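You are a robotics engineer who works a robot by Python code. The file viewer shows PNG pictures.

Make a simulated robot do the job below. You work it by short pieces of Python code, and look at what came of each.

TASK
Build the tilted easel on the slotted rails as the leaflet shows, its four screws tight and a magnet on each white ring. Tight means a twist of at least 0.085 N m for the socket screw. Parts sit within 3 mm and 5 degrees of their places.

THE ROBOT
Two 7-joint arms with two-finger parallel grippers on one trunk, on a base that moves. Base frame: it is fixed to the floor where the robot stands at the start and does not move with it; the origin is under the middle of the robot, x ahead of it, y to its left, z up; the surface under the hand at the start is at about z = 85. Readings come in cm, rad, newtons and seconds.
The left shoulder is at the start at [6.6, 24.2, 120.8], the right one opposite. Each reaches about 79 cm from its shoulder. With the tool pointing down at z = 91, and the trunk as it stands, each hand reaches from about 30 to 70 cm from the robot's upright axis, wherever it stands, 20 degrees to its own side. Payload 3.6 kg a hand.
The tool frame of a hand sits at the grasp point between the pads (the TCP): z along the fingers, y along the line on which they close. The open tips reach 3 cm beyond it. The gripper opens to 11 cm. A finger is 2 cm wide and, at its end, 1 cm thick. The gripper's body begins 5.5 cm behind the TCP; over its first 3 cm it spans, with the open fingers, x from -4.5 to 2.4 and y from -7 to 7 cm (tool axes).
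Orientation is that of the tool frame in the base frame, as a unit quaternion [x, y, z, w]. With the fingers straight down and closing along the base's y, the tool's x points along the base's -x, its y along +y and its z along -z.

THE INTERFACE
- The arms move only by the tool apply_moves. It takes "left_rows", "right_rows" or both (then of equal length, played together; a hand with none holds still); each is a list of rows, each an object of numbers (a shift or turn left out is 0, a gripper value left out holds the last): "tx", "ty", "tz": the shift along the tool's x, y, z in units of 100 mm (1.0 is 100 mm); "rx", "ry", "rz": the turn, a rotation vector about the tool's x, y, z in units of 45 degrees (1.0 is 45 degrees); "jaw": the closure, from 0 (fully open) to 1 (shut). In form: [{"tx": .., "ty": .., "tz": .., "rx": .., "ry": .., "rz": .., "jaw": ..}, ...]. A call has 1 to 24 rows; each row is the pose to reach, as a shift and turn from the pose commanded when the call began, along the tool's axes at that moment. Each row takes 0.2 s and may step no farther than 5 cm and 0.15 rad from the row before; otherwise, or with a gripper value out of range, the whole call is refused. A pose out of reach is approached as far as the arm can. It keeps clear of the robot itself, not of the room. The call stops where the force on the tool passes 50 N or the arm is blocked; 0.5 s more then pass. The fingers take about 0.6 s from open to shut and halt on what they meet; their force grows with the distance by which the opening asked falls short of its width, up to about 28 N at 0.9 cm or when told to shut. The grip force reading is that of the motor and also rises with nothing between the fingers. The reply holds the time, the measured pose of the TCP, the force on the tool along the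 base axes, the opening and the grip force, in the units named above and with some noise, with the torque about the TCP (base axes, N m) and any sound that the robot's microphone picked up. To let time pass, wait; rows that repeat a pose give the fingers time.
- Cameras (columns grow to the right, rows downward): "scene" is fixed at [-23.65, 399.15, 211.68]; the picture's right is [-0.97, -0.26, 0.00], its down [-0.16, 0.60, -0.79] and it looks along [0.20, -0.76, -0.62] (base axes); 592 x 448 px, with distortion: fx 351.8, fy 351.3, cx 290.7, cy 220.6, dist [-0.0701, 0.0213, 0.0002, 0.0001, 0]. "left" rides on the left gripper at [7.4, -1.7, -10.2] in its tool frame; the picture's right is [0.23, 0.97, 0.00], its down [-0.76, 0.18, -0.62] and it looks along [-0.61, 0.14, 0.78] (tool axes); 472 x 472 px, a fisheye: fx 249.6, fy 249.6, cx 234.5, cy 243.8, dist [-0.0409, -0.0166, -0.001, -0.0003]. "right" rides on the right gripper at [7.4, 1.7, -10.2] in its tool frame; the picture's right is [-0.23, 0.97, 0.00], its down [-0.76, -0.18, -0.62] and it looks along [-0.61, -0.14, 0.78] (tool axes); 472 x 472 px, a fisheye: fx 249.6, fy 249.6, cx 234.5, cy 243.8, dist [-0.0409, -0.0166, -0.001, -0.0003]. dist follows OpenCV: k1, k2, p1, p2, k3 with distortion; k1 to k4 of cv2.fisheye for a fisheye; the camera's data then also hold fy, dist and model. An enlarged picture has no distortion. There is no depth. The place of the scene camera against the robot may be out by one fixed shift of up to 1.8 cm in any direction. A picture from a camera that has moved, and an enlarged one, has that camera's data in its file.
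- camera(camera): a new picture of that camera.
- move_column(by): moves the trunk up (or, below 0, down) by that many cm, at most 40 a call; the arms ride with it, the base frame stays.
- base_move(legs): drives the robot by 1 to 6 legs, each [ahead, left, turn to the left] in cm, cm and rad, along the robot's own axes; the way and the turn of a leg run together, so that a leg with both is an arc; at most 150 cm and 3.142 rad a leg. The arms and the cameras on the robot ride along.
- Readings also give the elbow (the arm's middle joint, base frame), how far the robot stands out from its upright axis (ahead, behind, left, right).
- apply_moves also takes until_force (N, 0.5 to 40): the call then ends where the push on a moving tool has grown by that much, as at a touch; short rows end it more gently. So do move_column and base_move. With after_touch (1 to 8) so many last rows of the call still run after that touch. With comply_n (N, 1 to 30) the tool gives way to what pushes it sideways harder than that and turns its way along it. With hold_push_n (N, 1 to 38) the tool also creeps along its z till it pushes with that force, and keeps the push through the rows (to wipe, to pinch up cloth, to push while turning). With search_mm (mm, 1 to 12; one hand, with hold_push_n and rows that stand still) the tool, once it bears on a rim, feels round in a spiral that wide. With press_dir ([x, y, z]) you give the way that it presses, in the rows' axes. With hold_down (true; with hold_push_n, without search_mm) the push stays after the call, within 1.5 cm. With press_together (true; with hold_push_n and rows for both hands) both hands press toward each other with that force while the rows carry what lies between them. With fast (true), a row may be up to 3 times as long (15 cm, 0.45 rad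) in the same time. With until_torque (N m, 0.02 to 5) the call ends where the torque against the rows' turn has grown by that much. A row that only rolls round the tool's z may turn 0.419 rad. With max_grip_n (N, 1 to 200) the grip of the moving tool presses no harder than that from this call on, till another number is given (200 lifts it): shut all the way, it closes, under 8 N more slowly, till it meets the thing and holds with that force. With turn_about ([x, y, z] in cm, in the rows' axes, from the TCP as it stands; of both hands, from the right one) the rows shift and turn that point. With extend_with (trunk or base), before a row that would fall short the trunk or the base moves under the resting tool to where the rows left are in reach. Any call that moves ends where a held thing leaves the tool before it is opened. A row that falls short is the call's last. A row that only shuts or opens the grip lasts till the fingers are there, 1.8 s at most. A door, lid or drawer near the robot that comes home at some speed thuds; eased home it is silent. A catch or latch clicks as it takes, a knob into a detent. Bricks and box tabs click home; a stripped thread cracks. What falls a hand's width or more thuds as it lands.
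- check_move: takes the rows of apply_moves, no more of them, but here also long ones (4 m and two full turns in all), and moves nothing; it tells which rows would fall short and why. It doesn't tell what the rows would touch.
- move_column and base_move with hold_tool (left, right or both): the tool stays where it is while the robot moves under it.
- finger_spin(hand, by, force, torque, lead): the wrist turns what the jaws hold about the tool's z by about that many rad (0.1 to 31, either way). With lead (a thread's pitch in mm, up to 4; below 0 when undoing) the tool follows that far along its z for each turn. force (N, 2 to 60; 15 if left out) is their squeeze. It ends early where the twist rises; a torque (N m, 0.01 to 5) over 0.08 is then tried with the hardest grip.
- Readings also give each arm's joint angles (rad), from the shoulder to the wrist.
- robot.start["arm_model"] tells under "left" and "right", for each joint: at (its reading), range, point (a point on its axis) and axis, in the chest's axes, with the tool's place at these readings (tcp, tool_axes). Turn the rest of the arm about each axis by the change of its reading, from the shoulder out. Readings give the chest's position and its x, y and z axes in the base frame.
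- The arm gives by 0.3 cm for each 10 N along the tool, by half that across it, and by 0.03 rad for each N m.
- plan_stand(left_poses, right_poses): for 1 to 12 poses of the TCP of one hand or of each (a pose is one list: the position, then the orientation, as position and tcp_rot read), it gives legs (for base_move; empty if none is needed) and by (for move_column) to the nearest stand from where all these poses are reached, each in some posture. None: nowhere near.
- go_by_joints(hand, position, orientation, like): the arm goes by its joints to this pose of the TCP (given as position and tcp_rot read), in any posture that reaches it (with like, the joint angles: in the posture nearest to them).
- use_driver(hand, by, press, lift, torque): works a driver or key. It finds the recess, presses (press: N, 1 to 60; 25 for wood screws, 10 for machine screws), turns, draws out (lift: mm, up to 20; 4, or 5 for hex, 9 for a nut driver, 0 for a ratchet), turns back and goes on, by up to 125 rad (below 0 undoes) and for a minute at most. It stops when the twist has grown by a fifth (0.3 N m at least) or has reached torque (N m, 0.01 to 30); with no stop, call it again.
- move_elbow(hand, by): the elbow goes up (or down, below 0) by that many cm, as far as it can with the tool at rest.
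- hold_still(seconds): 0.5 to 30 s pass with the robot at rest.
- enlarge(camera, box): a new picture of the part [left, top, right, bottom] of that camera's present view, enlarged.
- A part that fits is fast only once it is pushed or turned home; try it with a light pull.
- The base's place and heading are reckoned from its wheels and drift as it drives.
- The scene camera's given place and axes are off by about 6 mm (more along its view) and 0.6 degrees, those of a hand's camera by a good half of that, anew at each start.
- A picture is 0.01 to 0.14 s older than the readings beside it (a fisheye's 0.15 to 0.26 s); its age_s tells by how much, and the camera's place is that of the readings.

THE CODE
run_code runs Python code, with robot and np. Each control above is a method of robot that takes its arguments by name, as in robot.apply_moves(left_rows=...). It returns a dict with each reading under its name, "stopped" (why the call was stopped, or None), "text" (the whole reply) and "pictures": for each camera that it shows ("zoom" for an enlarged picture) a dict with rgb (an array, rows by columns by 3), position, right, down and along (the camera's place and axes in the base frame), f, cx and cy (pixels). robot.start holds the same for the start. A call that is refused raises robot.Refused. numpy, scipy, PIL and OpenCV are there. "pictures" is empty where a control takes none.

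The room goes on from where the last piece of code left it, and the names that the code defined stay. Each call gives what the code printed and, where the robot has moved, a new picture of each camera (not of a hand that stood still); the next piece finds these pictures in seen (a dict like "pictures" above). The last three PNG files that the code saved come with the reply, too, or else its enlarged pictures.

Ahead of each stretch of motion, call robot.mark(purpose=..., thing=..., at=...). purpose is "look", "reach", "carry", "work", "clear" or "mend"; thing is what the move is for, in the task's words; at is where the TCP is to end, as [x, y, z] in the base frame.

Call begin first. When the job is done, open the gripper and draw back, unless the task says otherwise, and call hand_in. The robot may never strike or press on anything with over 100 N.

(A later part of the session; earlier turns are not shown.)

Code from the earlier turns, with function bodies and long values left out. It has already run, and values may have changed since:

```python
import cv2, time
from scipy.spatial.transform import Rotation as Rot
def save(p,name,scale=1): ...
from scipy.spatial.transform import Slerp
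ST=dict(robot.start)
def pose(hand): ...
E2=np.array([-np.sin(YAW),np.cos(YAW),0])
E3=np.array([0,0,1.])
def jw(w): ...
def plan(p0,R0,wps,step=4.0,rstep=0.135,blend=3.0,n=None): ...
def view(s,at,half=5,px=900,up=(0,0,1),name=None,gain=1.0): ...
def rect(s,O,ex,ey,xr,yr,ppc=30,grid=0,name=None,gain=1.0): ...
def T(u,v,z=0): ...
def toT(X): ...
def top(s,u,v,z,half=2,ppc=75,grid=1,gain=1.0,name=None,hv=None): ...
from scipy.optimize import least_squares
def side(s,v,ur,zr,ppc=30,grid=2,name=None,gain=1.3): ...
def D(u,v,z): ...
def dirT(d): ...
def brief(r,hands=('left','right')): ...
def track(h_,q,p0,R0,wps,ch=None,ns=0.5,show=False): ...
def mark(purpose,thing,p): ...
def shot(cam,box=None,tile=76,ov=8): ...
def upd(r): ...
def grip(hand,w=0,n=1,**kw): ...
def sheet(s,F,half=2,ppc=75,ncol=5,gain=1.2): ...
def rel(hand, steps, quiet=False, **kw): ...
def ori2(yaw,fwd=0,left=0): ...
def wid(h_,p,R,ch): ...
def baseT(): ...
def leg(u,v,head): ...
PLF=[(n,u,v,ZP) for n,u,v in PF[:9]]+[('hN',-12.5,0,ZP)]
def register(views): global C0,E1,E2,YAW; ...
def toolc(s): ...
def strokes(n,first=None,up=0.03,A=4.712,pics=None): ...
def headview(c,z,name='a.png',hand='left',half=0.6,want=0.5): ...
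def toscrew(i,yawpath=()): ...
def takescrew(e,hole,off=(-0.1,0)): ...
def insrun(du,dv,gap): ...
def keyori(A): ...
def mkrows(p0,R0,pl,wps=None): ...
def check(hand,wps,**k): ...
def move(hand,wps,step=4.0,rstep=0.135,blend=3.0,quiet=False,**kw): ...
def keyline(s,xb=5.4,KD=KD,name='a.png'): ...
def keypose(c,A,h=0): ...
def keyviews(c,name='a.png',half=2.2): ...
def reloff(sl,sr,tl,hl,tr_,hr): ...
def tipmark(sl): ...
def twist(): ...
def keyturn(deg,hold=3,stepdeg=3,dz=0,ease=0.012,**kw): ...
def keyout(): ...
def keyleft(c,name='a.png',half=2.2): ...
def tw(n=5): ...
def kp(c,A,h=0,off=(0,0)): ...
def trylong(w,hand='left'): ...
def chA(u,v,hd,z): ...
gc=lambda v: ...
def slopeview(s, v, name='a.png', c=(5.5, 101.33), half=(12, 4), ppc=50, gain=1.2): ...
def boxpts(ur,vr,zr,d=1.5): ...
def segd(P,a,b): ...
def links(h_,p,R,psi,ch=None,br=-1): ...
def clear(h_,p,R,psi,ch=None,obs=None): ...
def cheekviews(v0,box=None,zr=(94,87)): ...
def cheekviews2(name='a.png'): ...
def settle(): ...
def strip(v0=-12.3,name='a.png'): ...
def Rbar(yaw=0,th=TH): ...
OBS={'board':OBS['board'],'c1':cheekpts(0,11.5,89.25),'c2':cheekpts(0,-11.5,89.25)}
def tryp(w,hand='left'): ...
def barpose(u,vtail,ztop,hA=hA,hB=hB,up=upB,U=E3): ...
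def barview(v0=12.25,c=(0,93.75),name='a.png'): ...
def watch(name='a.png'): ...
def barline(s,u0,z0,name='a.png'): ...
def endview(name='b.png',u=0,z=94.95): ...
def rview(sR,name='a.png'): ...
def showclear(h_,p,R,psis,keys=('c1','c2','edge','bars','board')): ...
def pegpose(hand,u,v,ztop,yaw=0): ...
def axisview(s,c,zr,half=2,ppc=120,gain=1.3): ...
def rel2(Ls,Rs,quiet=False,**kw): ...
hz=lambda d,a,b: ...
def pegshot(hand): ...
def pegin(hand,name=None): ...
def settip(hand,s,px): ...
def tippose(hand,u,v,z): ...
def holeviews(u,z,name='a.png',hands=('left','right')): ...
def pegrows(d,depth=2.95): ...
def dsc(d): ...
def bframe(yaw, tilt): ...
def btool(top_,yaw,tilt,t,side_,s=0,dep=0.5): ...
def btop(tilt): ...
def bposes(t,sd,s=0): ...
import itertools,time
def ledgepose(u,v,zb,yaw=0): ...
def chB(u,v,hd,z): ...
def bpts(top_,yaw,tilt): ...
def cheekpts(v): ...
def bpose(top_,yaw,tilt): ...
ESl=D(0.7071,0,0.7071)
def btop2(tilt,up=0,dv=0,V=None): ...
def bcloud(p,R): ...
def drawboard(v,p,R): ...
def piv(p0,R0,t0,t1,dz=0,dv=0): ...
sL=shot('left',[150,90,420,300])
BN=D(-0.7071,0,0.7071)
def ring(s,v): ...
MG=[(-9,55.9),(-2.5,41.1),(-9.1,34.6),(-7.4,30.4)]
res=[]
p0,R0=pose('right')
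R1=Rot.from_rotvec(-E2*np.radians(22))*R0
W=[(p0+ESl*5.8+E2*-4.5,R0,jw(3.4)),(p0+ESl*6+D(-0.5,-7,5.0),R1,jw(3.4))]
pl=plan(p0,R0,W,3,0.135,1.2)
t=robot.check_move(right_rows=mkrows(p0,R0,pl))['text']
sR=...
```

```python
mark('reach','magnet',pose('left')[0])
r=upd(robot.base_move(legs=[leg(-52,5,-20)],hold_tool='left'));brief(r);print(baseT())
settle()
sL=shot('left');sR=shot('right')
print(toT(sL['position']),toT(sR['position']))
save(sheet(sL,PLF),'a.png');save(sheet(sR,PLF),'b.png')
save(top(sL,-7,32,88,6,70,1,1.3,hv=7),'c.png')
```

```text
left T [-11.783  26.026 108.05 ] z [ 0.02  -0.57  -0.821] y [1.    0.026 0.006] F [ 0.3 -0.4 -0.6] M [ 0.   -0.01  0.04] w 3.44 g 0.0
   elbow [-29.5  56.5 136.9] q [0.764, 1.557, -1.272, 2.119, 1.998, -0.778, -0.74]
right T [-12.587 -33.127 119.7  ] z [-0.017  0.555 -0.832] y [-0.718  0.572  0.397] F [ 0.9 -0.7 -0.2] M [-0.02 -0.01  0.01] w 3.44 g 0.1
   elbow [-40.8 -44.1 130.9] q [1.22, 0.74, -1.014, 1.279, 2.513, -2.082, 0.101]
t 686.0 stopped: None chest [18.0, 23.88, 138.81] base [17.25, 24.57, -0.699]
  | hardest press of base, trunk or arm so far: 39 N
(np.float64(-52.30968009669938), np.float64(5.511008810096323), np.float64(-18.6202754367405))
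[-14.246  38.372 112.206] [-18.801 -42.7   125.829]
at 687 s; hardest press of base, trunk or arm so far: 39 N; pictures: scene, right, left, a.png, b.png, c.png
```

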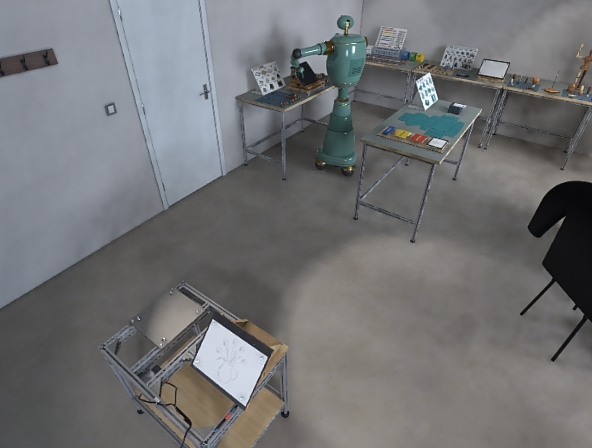

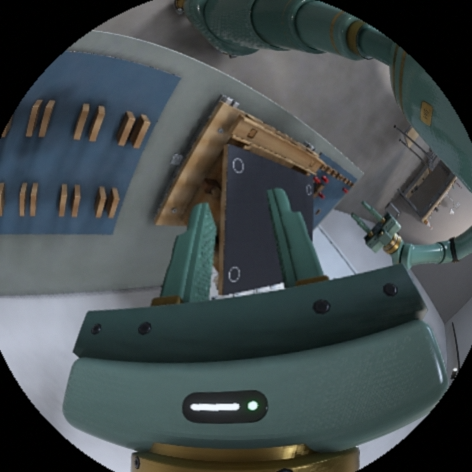

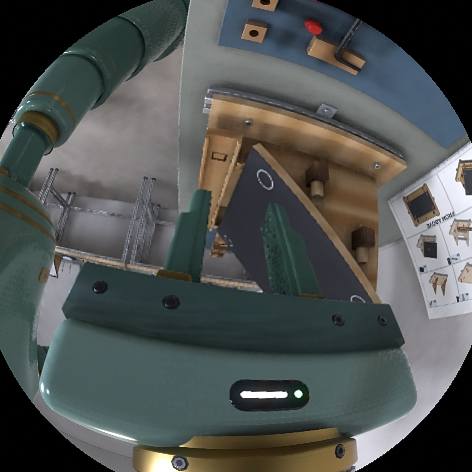

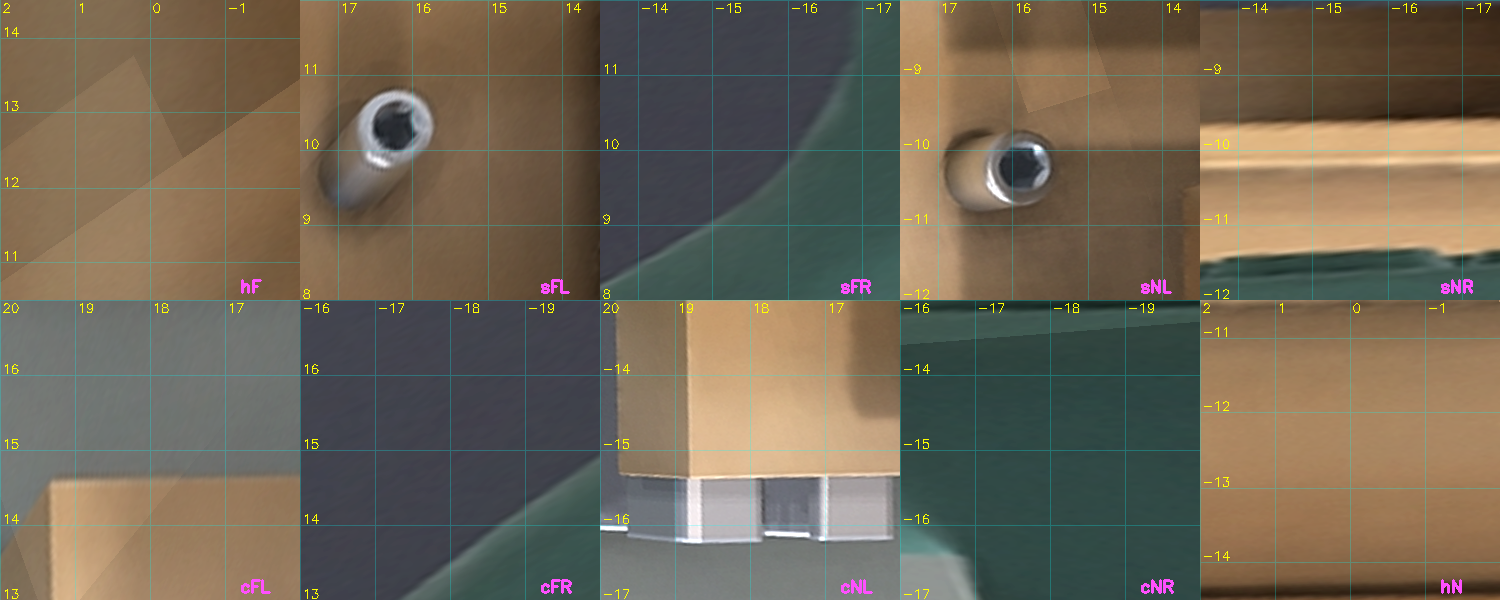

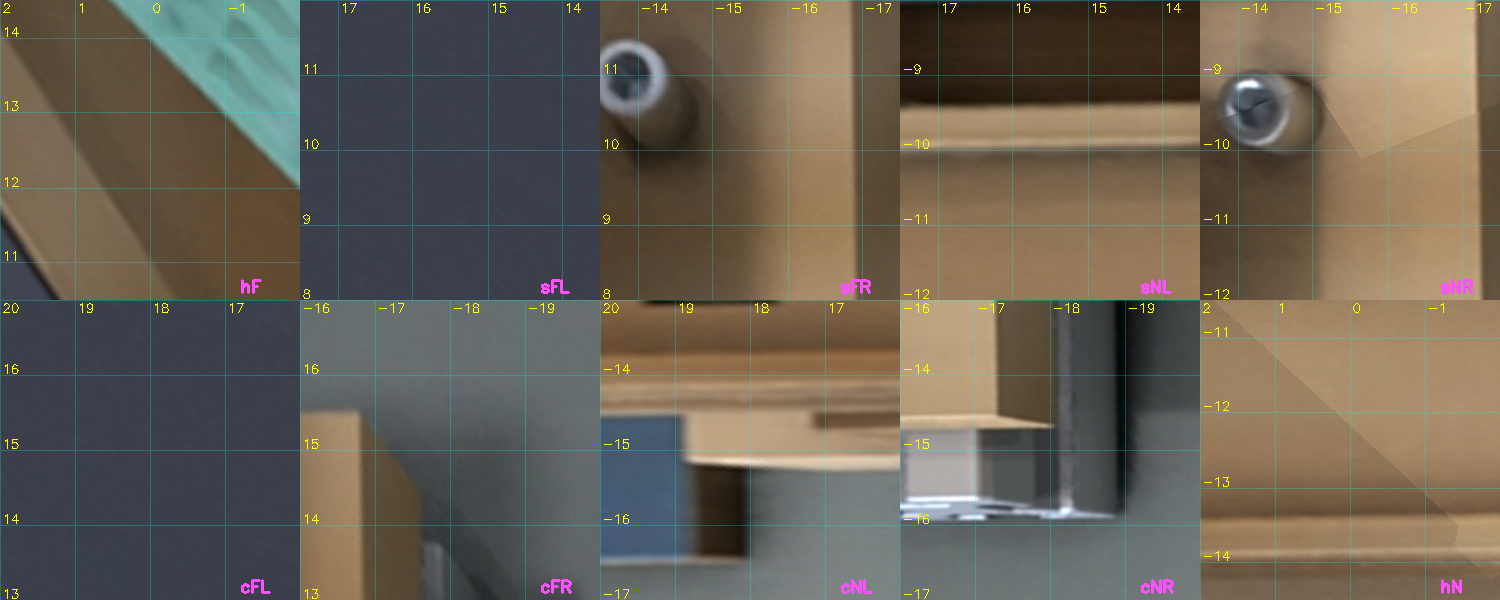

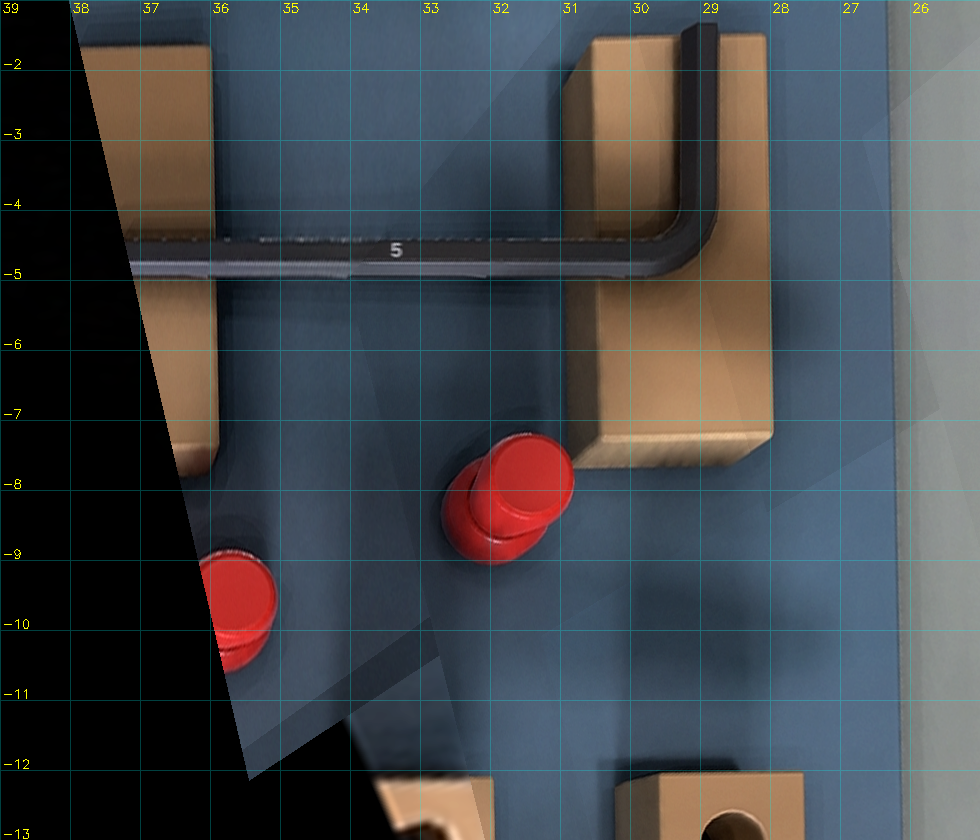

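```python
dL={'sFL':(355,175),'sNL':(985,173),'cFL':(50,481),'cNL':(688,478)}
dR={'sFR':(658,115),'sNR':(1285,113),'cFR':(361,412),'cNR':(997,415)}
register([(sL,PLF,dL),(sR,PLF,dR)]);print(baseT())
ESl=D(0.7071,0,0.7071);BN=D(-0.7071,0,0.7071)
OBS['board']=np.array([ring(s,v) for s in np.linspace(0,26,14) for v in np.linspace(-15.5,15.5,17)])
im=top(sL,-7,31,88,4.5,90,1,1.3,hv=5)
def fingers(im,c,yaw,w,u0,v0,half,hv,ppc,th=1.05):
    a=np.radians(yaw);y=np.array([-np.sin(a),np.cos(a)]);x=np.array([y[1],-y[0]])
    for sg in(1,-1):
        P=[np.array(c)+y*sg*k+x*m for k,m in((w/2,-1),(w/2,1),(w/2+th,1),(w/2+th,-1))]
        cv2.polylines(im,[np.array([[(v0+hv-p[1])*ppc,(u0+half-p[0])*ppc] for p in P]).round().astype(np.int32)],True,(0,255,0),1,cv2.LINE_AA)
    return im
save(fingers(im,(-7.3,30.5),-60,2.6,-7,31,4.5,5,90),'a.png')
def face(s,sv,half=3,ppc=100,grid=1,gain=1.3,h=0): return rect(s,ring(0,0)+BN*h,E2,ESl,(sv[1]+half,sv[1]-half),(sv[0]+half,sv[0]-half),ppc,grid,None,gain)
save(np.hstack([face(sL,(3.5,12.9),4,50),face(sL,(22.5,12.9),4,50),face(sR,(3.5,-12.9),4,50),face(sR,(22.5,-12.9),4,50)]),'b.png')
```

```text
dyaw 1.2686401625533135 dc [0.437 0.94 ] res [0.05 0.06 0.08 0.13 0.07 0.1  0.19 0.  ]
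(np.float64(-52.26107614872085), np.float64(5.63445741736042), np.float64(-19.888915599293814))
at 687 s; hardest press of base, trunk or arm so far: 39 N; pictures: a.png, b.png
```

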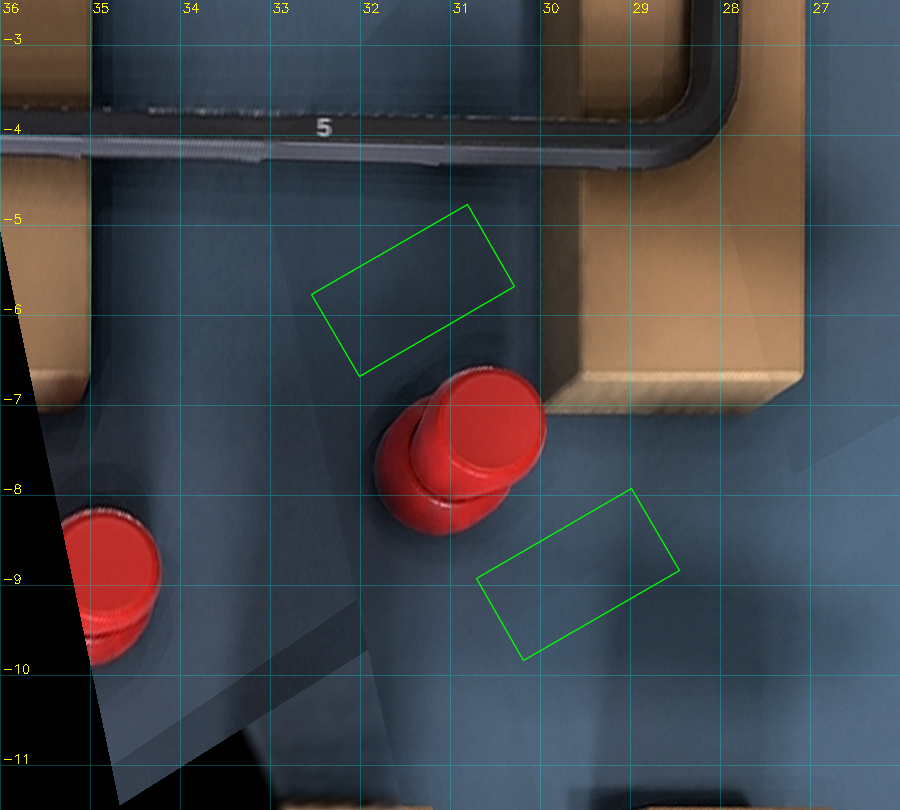

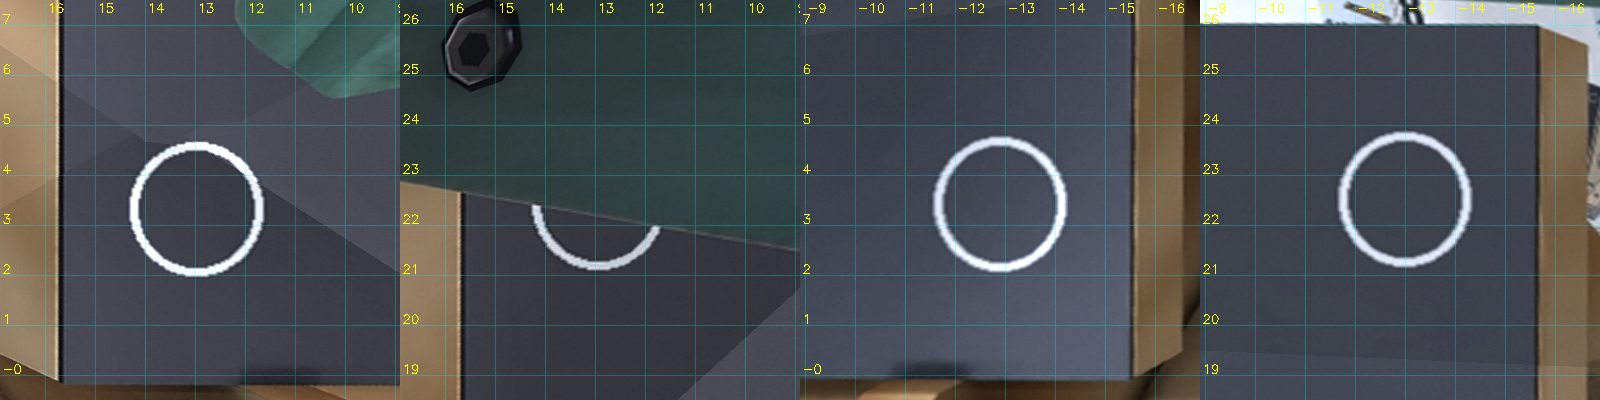

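```python
ZM=89.55
Rm=ori2(-52);pm=T(-7.15,30.5,ZM)
W=[(pm+D(-0.5,-0.5,11),Slerp([0,1],Rot.concatenate([pose('left')[1],Rm]))(0.75),jw(2.8)),(pm+E3*5.5,Rm,jw(2.4)),(pm+E3*2.6,Rm,jw(2.4))]
tryp(W+[(pm,Rm)],'left')
mark('reach','magnet',pm)
r=move('left',W);settle()
sL=shot('left',[170,60,330,260],tile=80);sL['tcp']=toolc(sL);p,R=sL['tcp'];c=toT(p);print(c,toT(sL['position']))
a=fingers(top(sL,-7,30.5,88.1,3.5,110,1,1.3),c[:2],-52,2.4,-7,30.5,3.5,3.5,110)
save(np.hstack([a,axisview(sL,(-7.15,30.5),(90,83),2,110)]),'a.png')
```

```text
9 every row is in reach 
left T [-7.396 30.512 92.21 ] z [ 0.002 -0.007 -1.   ] y [ 0.788  0.615 -0.002] F [ 0.4 -0.1 -0.1] M [-0.    0.01 -0.03] w 2.37 g 0.1
   elbow [-22.5  49.4 127.4] q [0.707, 1.145, -1.363, 1.712, 1.424, -1.208, 0.431]
t 688.8 stopped: None chest [18.03, 23.9, 138.81] base [17.25, 24.57, -0.699]
  | left joints allow a turn about the tool's z of: [3.316, -2.443]
  | hardest press of base, trunk or arm so far: 39 N
[-7.378 30.472 92.05 ] [-13.764  35.371 102.545]
at 689 s; hardest press of base, trunk or arm so far: 39 N; pictures: scene, left, a.png
```

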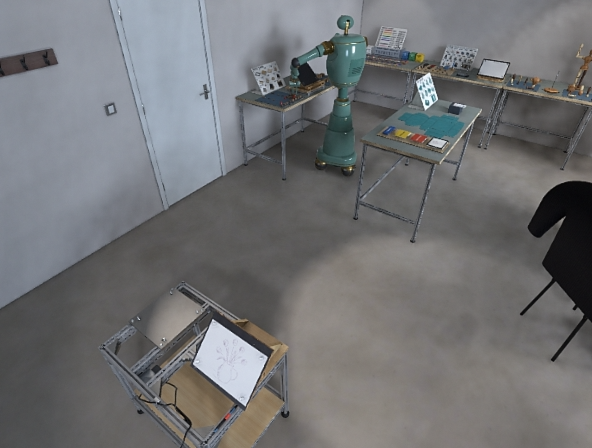

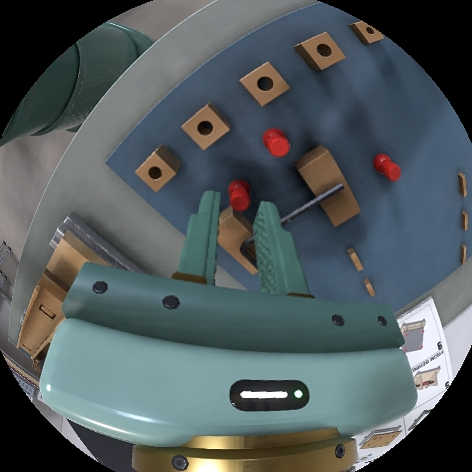

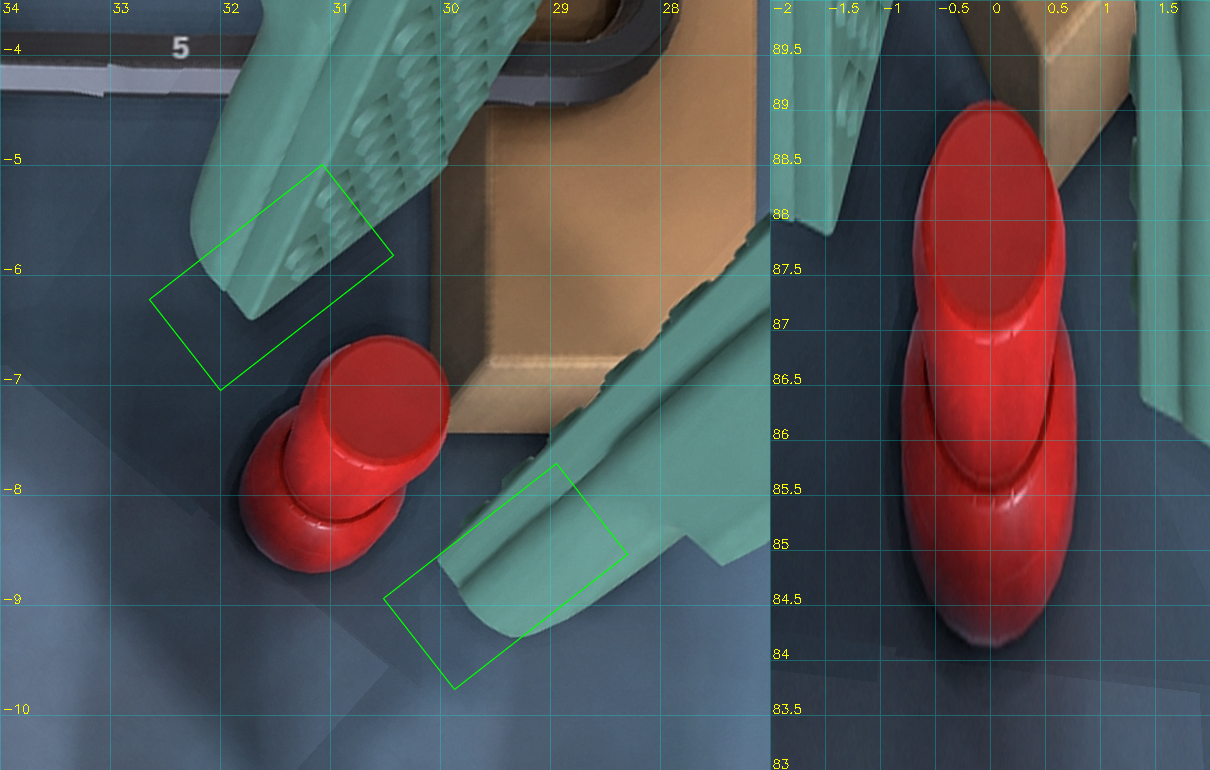

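```python
sM=shot('left',[240,110,420,200],tile=76)
save(np.hstack([top(sM,-9,34.7,88.1,2,110,0.5,1.3),top(sM,-2.5,41.1,88.1,2,110,0.5,1.3)]),'b.png')
d=T(-7.14,30.5,ZM)-sL['tcp'][0];h=d*np.array([1,1,0])
r=rel('left',[(h+E3*d[2]*0.3,None,jw(2.3)),(h+E3*d[2]*0.75,None,jw(2.3)),(d,None,jw(2.3))],until_force=4)
if not r['stopped']: grip('left',0)
def magshot():
    s=shot('left',[195,140,285,250],tile=76);s['tcp']=toolc(s);print(toT(s['tcp'][0]),toT(s['position']));return s
sL=magshot();c=toT(sL['tcp'][0])
save(np.hstack([top(sL,round(c[0],1),round(c[1],1),88.1,2,150,0.5,1.3),top(sL,round(c[0],1),round(c[1],1),85.8,2,150,0.5,1.3)]),'a.png')
```

```text
left T [-6.987 30.47  89.75 ] z [ 0.    -0.006 -1.   ] y [ 0.787  0.618 -0.004] F [-0.2 -0.5  0.5] M [-0.01 -0.01  0.02] w 2.37 g 0.0
   elbow [-22.4  48.4 125.5] q [0.682, 1.089, -1.367, 1.618, 1.4, -1.157, 0.382]
t 690.8 stopped: None chest [18.04, 23.89, 138.81] base [17.25, 24.57, -0.699]
  | left joints allow a turn about the tool's z of: [3.316, -2.618]
  | hardest press of base, trunk or arm so far: 39 N
left T [-6.988 30.502 89.75 ] z [ 0.    -0.006 -1.   ] y [ 0.787  0.618 -0.004] F [-0.5  0.   1.1] M [-0.03  0.04  0.03] w 1.21 g 27.9
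   elbow [-22.4  48.4 125.5] q [0.682, 1.089, -1.367, 1.616, 1.401, -1.157, 0.382]
t 691.3 stopped: None chest [18.03, 23.89, 138.81] base [17.25, 24.57, -0.699]
  | left joints allow a turn about the tool's z of: [3.316, -2.618]
  | hardest press of base, trunk or arm so far: 39 N
[-7.066 30.514 89.573] [-13.448  35.379 100.086]
at 691 s; hardest press of base, trunk or arm so far: 39 N; pictures: scene, left, b.png, a.png
```

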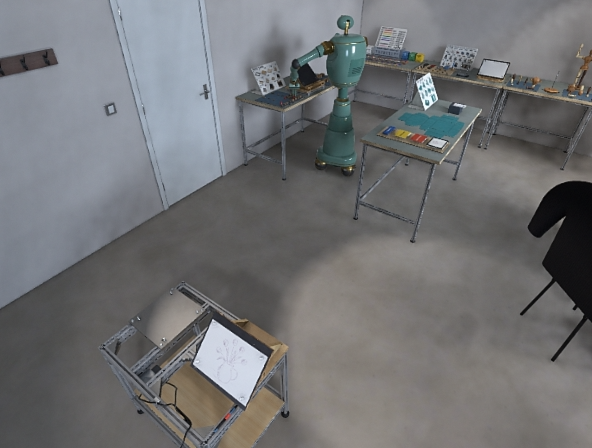

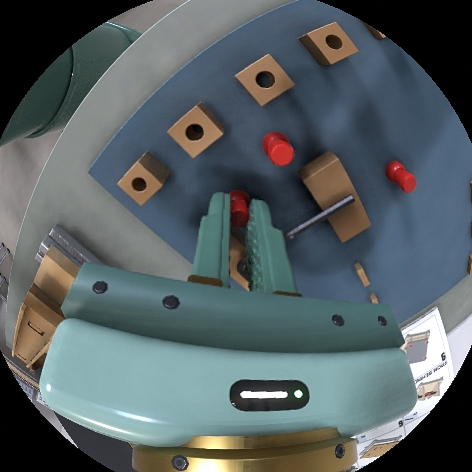

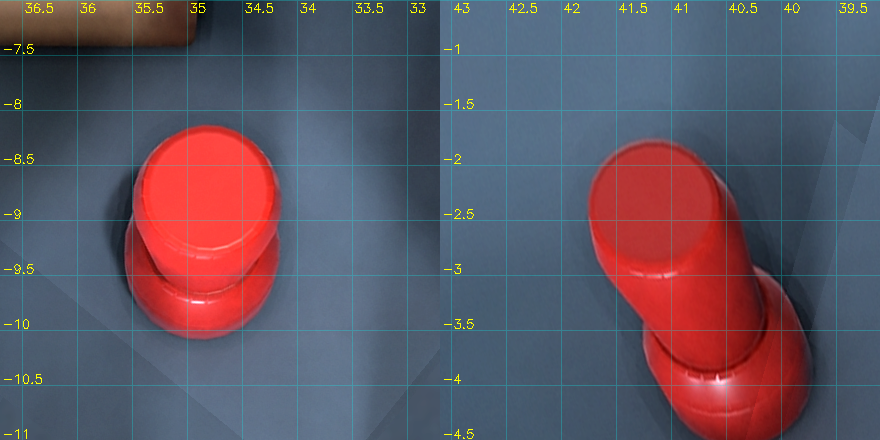

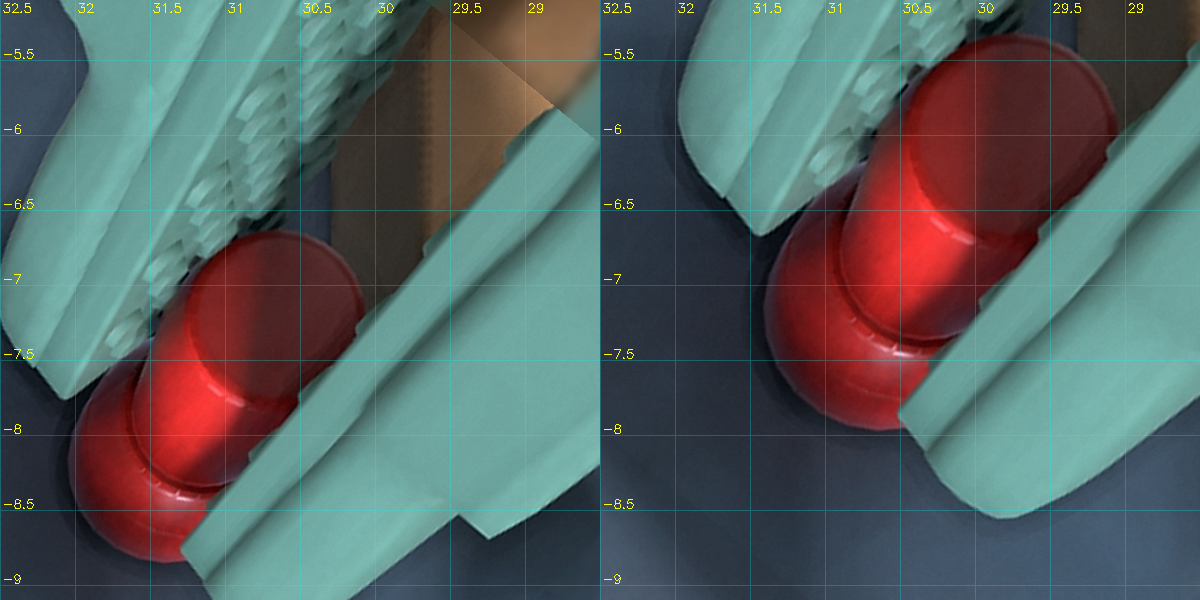

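```python
p,R=sL['tcp'];MB=R.inv().apply(T(-7.17,30.62,85.65)-p);MU=R.inv().apply(E3);print(MB,MU)
def magpose(s,v,h,yaw):
    R=ori2(yaw,45);R=Rot.from_rotvec(np.cross(R.apply(MU),BN))*R;return ring(s,v)+BN*h-R.apply(MB),R
def toface(X): d=X-ring(0,0);return np.array([d@ESl,d@E2,d@BN])
def magcarry(s,v,yaw,h=0.9):
    p0,R0=pose('left');ph,Rh=magpose(s,v,h,yaw);sl=Slerp([0,1],Rot.concatenate([R0,Rh]))
    e=magpose(0.5*s+1,20 if v>0 else 17,7,yaw)[0]
    W=[(p0+E3*3,R0),(p0+E3*7.5+(e-p0)*np.array([0.15,0.15,0]),sl(0.12)),(e,sl(0.6))]
    if v<0: W.append((magpose(s,v+7,5.5,yaw)[0],Rh))
    W+=[(ph+BN*2.2,Rh),(ph,Rh)]
    pl=plan(p0,R0,W);print([tuple(toface(p+R.apply(MB)).round(0).astype(int).tolist()) for p,R,_ in pl]);tryp(W,'left');return W
W=magcarry(22.5,-12.95,-52)
w,m,Q=track('left',np.array(ST['left_joint angles']),*pose('left'),W,show=True);print(w,m)
showclear('left',*W[-1],[20,40,60,80,100],keys=('board',))
```

```text
[ 0.162 -0.006  3.922] [-0.004 -0.003 -1.   ]
[(-2, 31, -6), (0, 29, -3), (3, 27, -1), (5, 24, 1), (7, 22, 3), (9, 19, 5), (11, 16, 7), (13, 13, 7), (15, 9, 7), (17, 5, 6), (19, 2, 6), (20, -2, 6), (22, -5, 5), (22, -9, 4), (22, -13, 3), (22, -13, 1)]
16 every row is in reach 
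0.7 [ 0.71  1.13 -1.36  1.69  1.42 -1.2   0.42] e 0.000 elb [-22.  49. 127.]
1.6 [ 0.75  1.19 -1.35  1.84  1.39 -1.27  0.55] e 0.000 elb [-23.  50. 128.]
2.1 [ 0.78  1.21 -1.34  1.98  1.32 -1.36  0.71] e 0.000 elb [-22.  51. 129.]
3.0 [ 0.97  0.99 -1.32  2.31  1.29 -1.95  1.33] e 0.000 elb [-18.  45. 128.]
4.5 [ 1.22  0.17 -1.4   1.52  1.1  -2.07  1.36] e 0.000 elb [-13.  20. 128.]
5.1 [ 1.24  0.05 -1.43  1.3   1.03 -1.92  1.27] e 0.000 elb [-14.  16. 128.]
6.0 [ 1.25  0.03 -1.46  1.23  1.   -1.83  1.23] e 0.000 elb [-14.  16. 128.]
0.0002467884399476401 0.20420592764416234
   20 [-23.  12. 119.] 0.18 {'board': 13.8}
   40 [-19.  14. 121.] 0.31 {'board': 13.8}
   60 [-16.  15. 125.] 0.4 {'board': 13.8}
   80 [-14.  16. 130.] 0.44 {'board': 13.8}
   100 [-13.  15. 135.] 0.42 {'board': 13.8}
at 691 s; hardest press of base, trunk or arm so far: 39 N; pictures: scene
```

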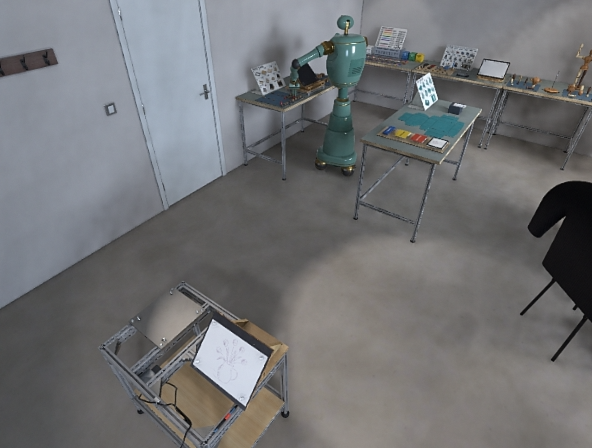

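```python
def maglook(s,v,name='a.png'):
    sL=magshot();p,R=sL['tcp'];b=toface(p+R.apply(MB));print('magnet base',b)
    im=face(sL,(s,v),2.2,180,0.5,1.4);f=lambda c,r,col:cv2.circle(im,(int((v+2.2-c[1])*180),int((s+2.2-c[0])*180)),int(r*180),col,1,cv2.LINE_AA)
    f(b,0.8,(0,255,0));f(b,1.3,(255,0,255))
    im2=face(sL,(s,v),2.2,180,0.5,1.4,h=b[2]+0.15);cv2.circle(im2,(int((v+2.2-b[1])*180),int((s+2.2-b[0])*180)),int(0.8*180),(0,255,0),1,cv2.LINE_AA)
    save(np.hstack([im,im2]),name);return sL,b
mark('carry','magnet',W[-1][0])
r=move('left',W);settle()
sL,b=maglook(22.5,-13)
```

```text
left T [  3.312 -13.132 112.79 ] z [ 0.706 -0.003 -0.708] y [0.563 0.609 0.559] F [0.  0.2 0.4] M [-0.01  0.04  0.01] w 1.21 g 28.5
   elbow [-14.5  15.6 128.1] q [1.237, 0.028, -1.449, 1.223, 0.99, -1.834, 1.215]
t 695.6 stopped: None chest [18.09, 23.95, 138.69] base [17.25, 24.57, -0.699]
  | left joints allow a turn about the tool's z of: [4.363, -2.443]
  | hardest press of base, trunk or arm so far: 39 N
[  3.434 -13.205 112.558] [ -8.474  -8.284 115.542]
magnet base [ 22.225 -13.099   0.511]
at 696 s; hardest press of base, trunk or arm so far: 39 N; pictures: scene, left, a.png
```

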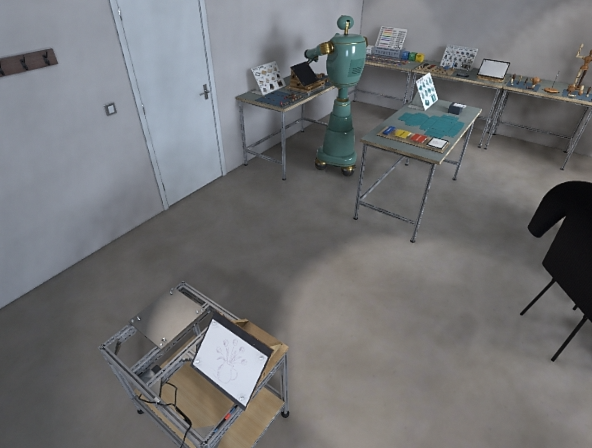

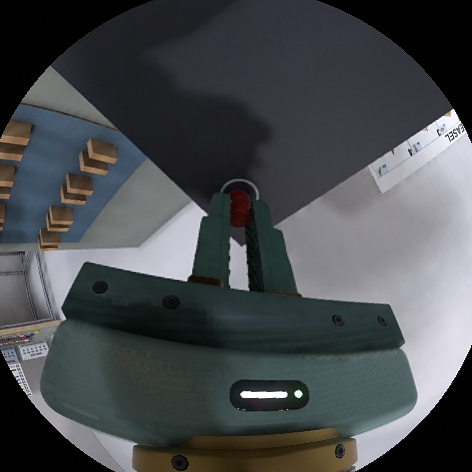

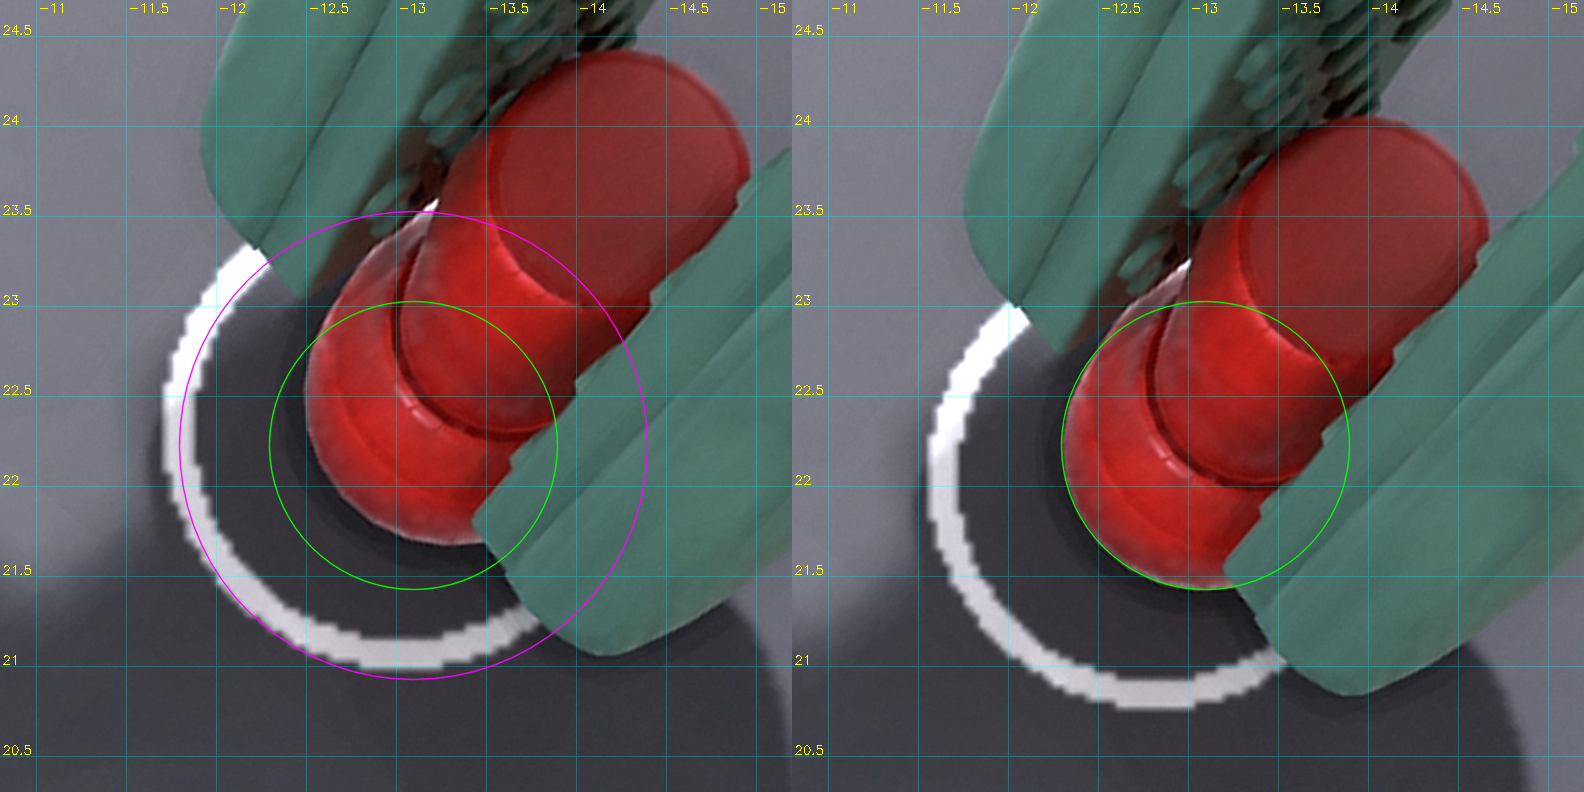

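```python
def ringfit(s,sv,ppc=100,half=2.0):
    im=face(s,sv,half,ppc,0,1.0).astype(float);g=im.min(2);c=np.array(sv,float);r=1.26
    from scipy.ndimage import map_coordinates
    for it in range(3):
        P=[]
        for a in np.linspace(0,2*np.pi,180,endpoint=False):
            rr=r+np.linspace(-0.35,0.35,71);X=c+rr[:,None]*np.array([np.cos(a),np.sin(a)]);co=[(sv[0]+half-X[:,0])*ppc,(sv[1]+half-X[:,1])*ppc]
            rgb=np.stack([map_coordinates(im[...,k],co,order=1,mode='nearest') for k in range(3)],1);w=rgb.min(1);k=w.argmax()
            if k<14 or k>56: continue
            if np.abs(rgb[k-14:k+15,0]-rgb[k-14:k+15,1]).max()>14: continue
            bg=max(w[k-14],w[k+14])
            if w[k]<bg*1.5+10: continue
            ww=np.clip(w[k-14:k+15]-(bg+w[k])/2,0,None);P.append(c+(ww@rr[k-14:k+15]/ww.sum())*np.array([np.cos(a),np.sin(a)]))
        P=np.array(P);f=least_squares(lambda x:np.linalg.norm(P-x[:2],axis=1)-x[2],[*c,r],loss='soft_l1',f_scale=0.02);c,r=f.x[:2],f.x[2]
    return c,r,len(P)
for sv in((3.5,-12.9),(22.5,-12.9)): print(ringfit(sR,sv))
c,r_,n=ringfit(sL,(22.35,-13.05));print(c,r_,n,toface(sL['position']))
```

```text
(array([  3.423, -12.894]), np.float64(1.245574210461095), 180)
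(array([ 22.522, -12.992]), np.float64(1.2450693217976725), 180)
[ 22.323 -13.043] 1.2570281936976442 86 [16.028 -8.284 14.963]
at 696 s; hardest press of base, trunk or arm so far: 39 N; pictures: none, as the robot has not moved
```

```python
def magset(sL,b,sv):
    c,r_,n=ringfit(sL,sv);cam=toface(sL['position']);k=1+0.6*(1.25/r_-1);X=cam+(np.array([c[0],c[1],0])-cam)*k
    d=X-b;print('ring',c,round(r_,3),n,'shift',d);h=ESl*d[0]+E2*d[1];g=-d[2]
    mark('carry','magnet',pose('left')[0]+h-BN*g)
    r=rel('left',[(h-BN*max(0,g-0.35),),(h-BN*(g-0.1),),(h-BN*(g+0.1),),(h-BN*(g+0.3),),(h-BN*(g+0.5),)],until_force=3)
    settle();print(toface(ring(0,0)+np.array(ST['left_mean force'])))
    return r
r=magset(sL,b,(22.35,-13.05))
sL,b=maglook(22.5,-13)
```

```text
ring [ 22.323 -13.043] 1.257 86 shift [ 0.077  0.072 -0.461]
left T [  3.633 -13.078 112.64 ] z [ 0.706 -0.003 -0.708] y [0.563 0.609 0.559] F [-0.5  0.  -0.6] M [-0.01  0.01 -0.01] w 1.21 g 27.7
   elbow [-14.4  15.3 128. ] q [1.237, 0.024, -1.449, 1.208, 0.981, -1.819, 1.203]
t 697.3 stopped: stopped in row 3 (left hand): the force on the tool changed by as much as was asked; the commanded pose now lies on the row's line, as far along as the tool got chest [18.09, 23.94, 138.69] base [17.25, 24.57, -0.699]
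  | left joints allow a turn about the tool's z of: [4.363, -2.443]
  | hardest press of base, trunk or arm so far: 39 N
  | stopped in row 3 (left hand): the force on the tool changed by as much as was asked; the commanded pose now lies on the row's line, as far along as the tool got
[-0.109 -0.105  0.378]
[  3.636 -13.14  112.564] [ -8.28   -8.235 115.541]
magnet base [ 22.377 -13.028   0.372]
at 698 s; hardest press of base, trunk or arm so far: 39 N; pictures: scene, a.png
```

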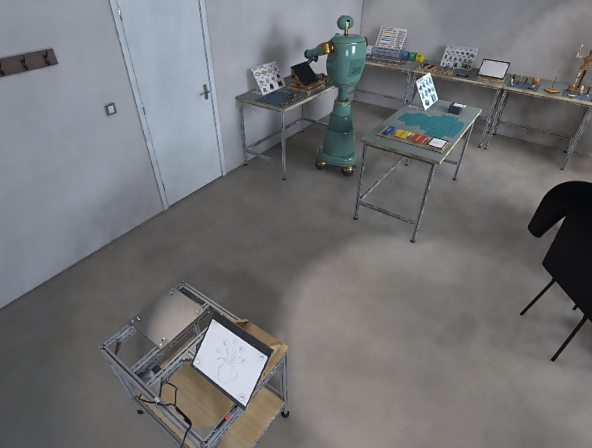

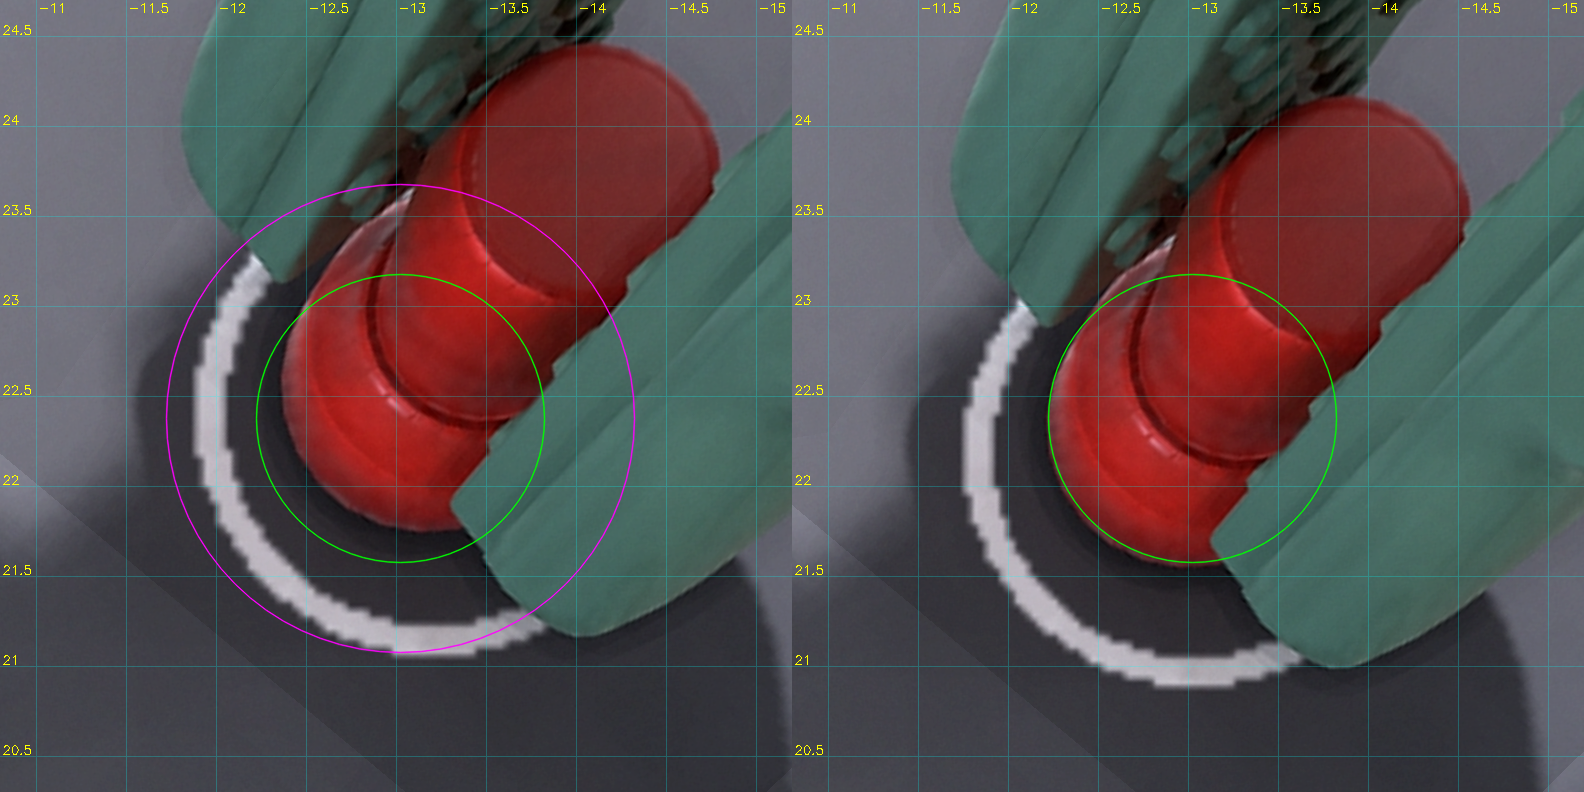

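```python
print(ringfit(sL,(22.4,-13.2)))
h=ESl*-0.09+E2*-0.11-BN*0.03
mark('clear','magnet',pose('left')[0]+h)
r=rel('left',[(h,),(h,),(h,None,jw(2.4)),(h,None,jw(2.4))])
settle()
sL,b=maglook(22.5,-13)
```

```text
(array([ 22.413, -13.234]), np.float64(1.273074956862841), 74)
left T [  3.631 -13.132 112.51 ] z [ 0.706 -0.003 -0.708] y [0.563 0.609 0.559] F [-0.3  0.5 -0.5] M [-0.02  0.02 -0.01] w 2.42 g 0.0
   elbow [-14.4  15.4 127.6] q [1.236, 0.023, -1.449, 1.204, 0.979, -1.817, 1.203]
t 698.8 stopped: None chest [18.09, 23.94, 138.69] base [17.25, 24.57, -0.699]
  | left joints allow a turn about the tool's z of: [4.363, -2.443]
  | hardest press of base, trunk or arm so far: 39 N
[  3.589 -13.198 112.486] [ -8.322  -8.293 115.482]
magnet base [ 22.28  -13.088   0.35 ]
at 699 s; hardest press of base, trunk or arm so far: 39 N; pictures: scene, left, a.png
```

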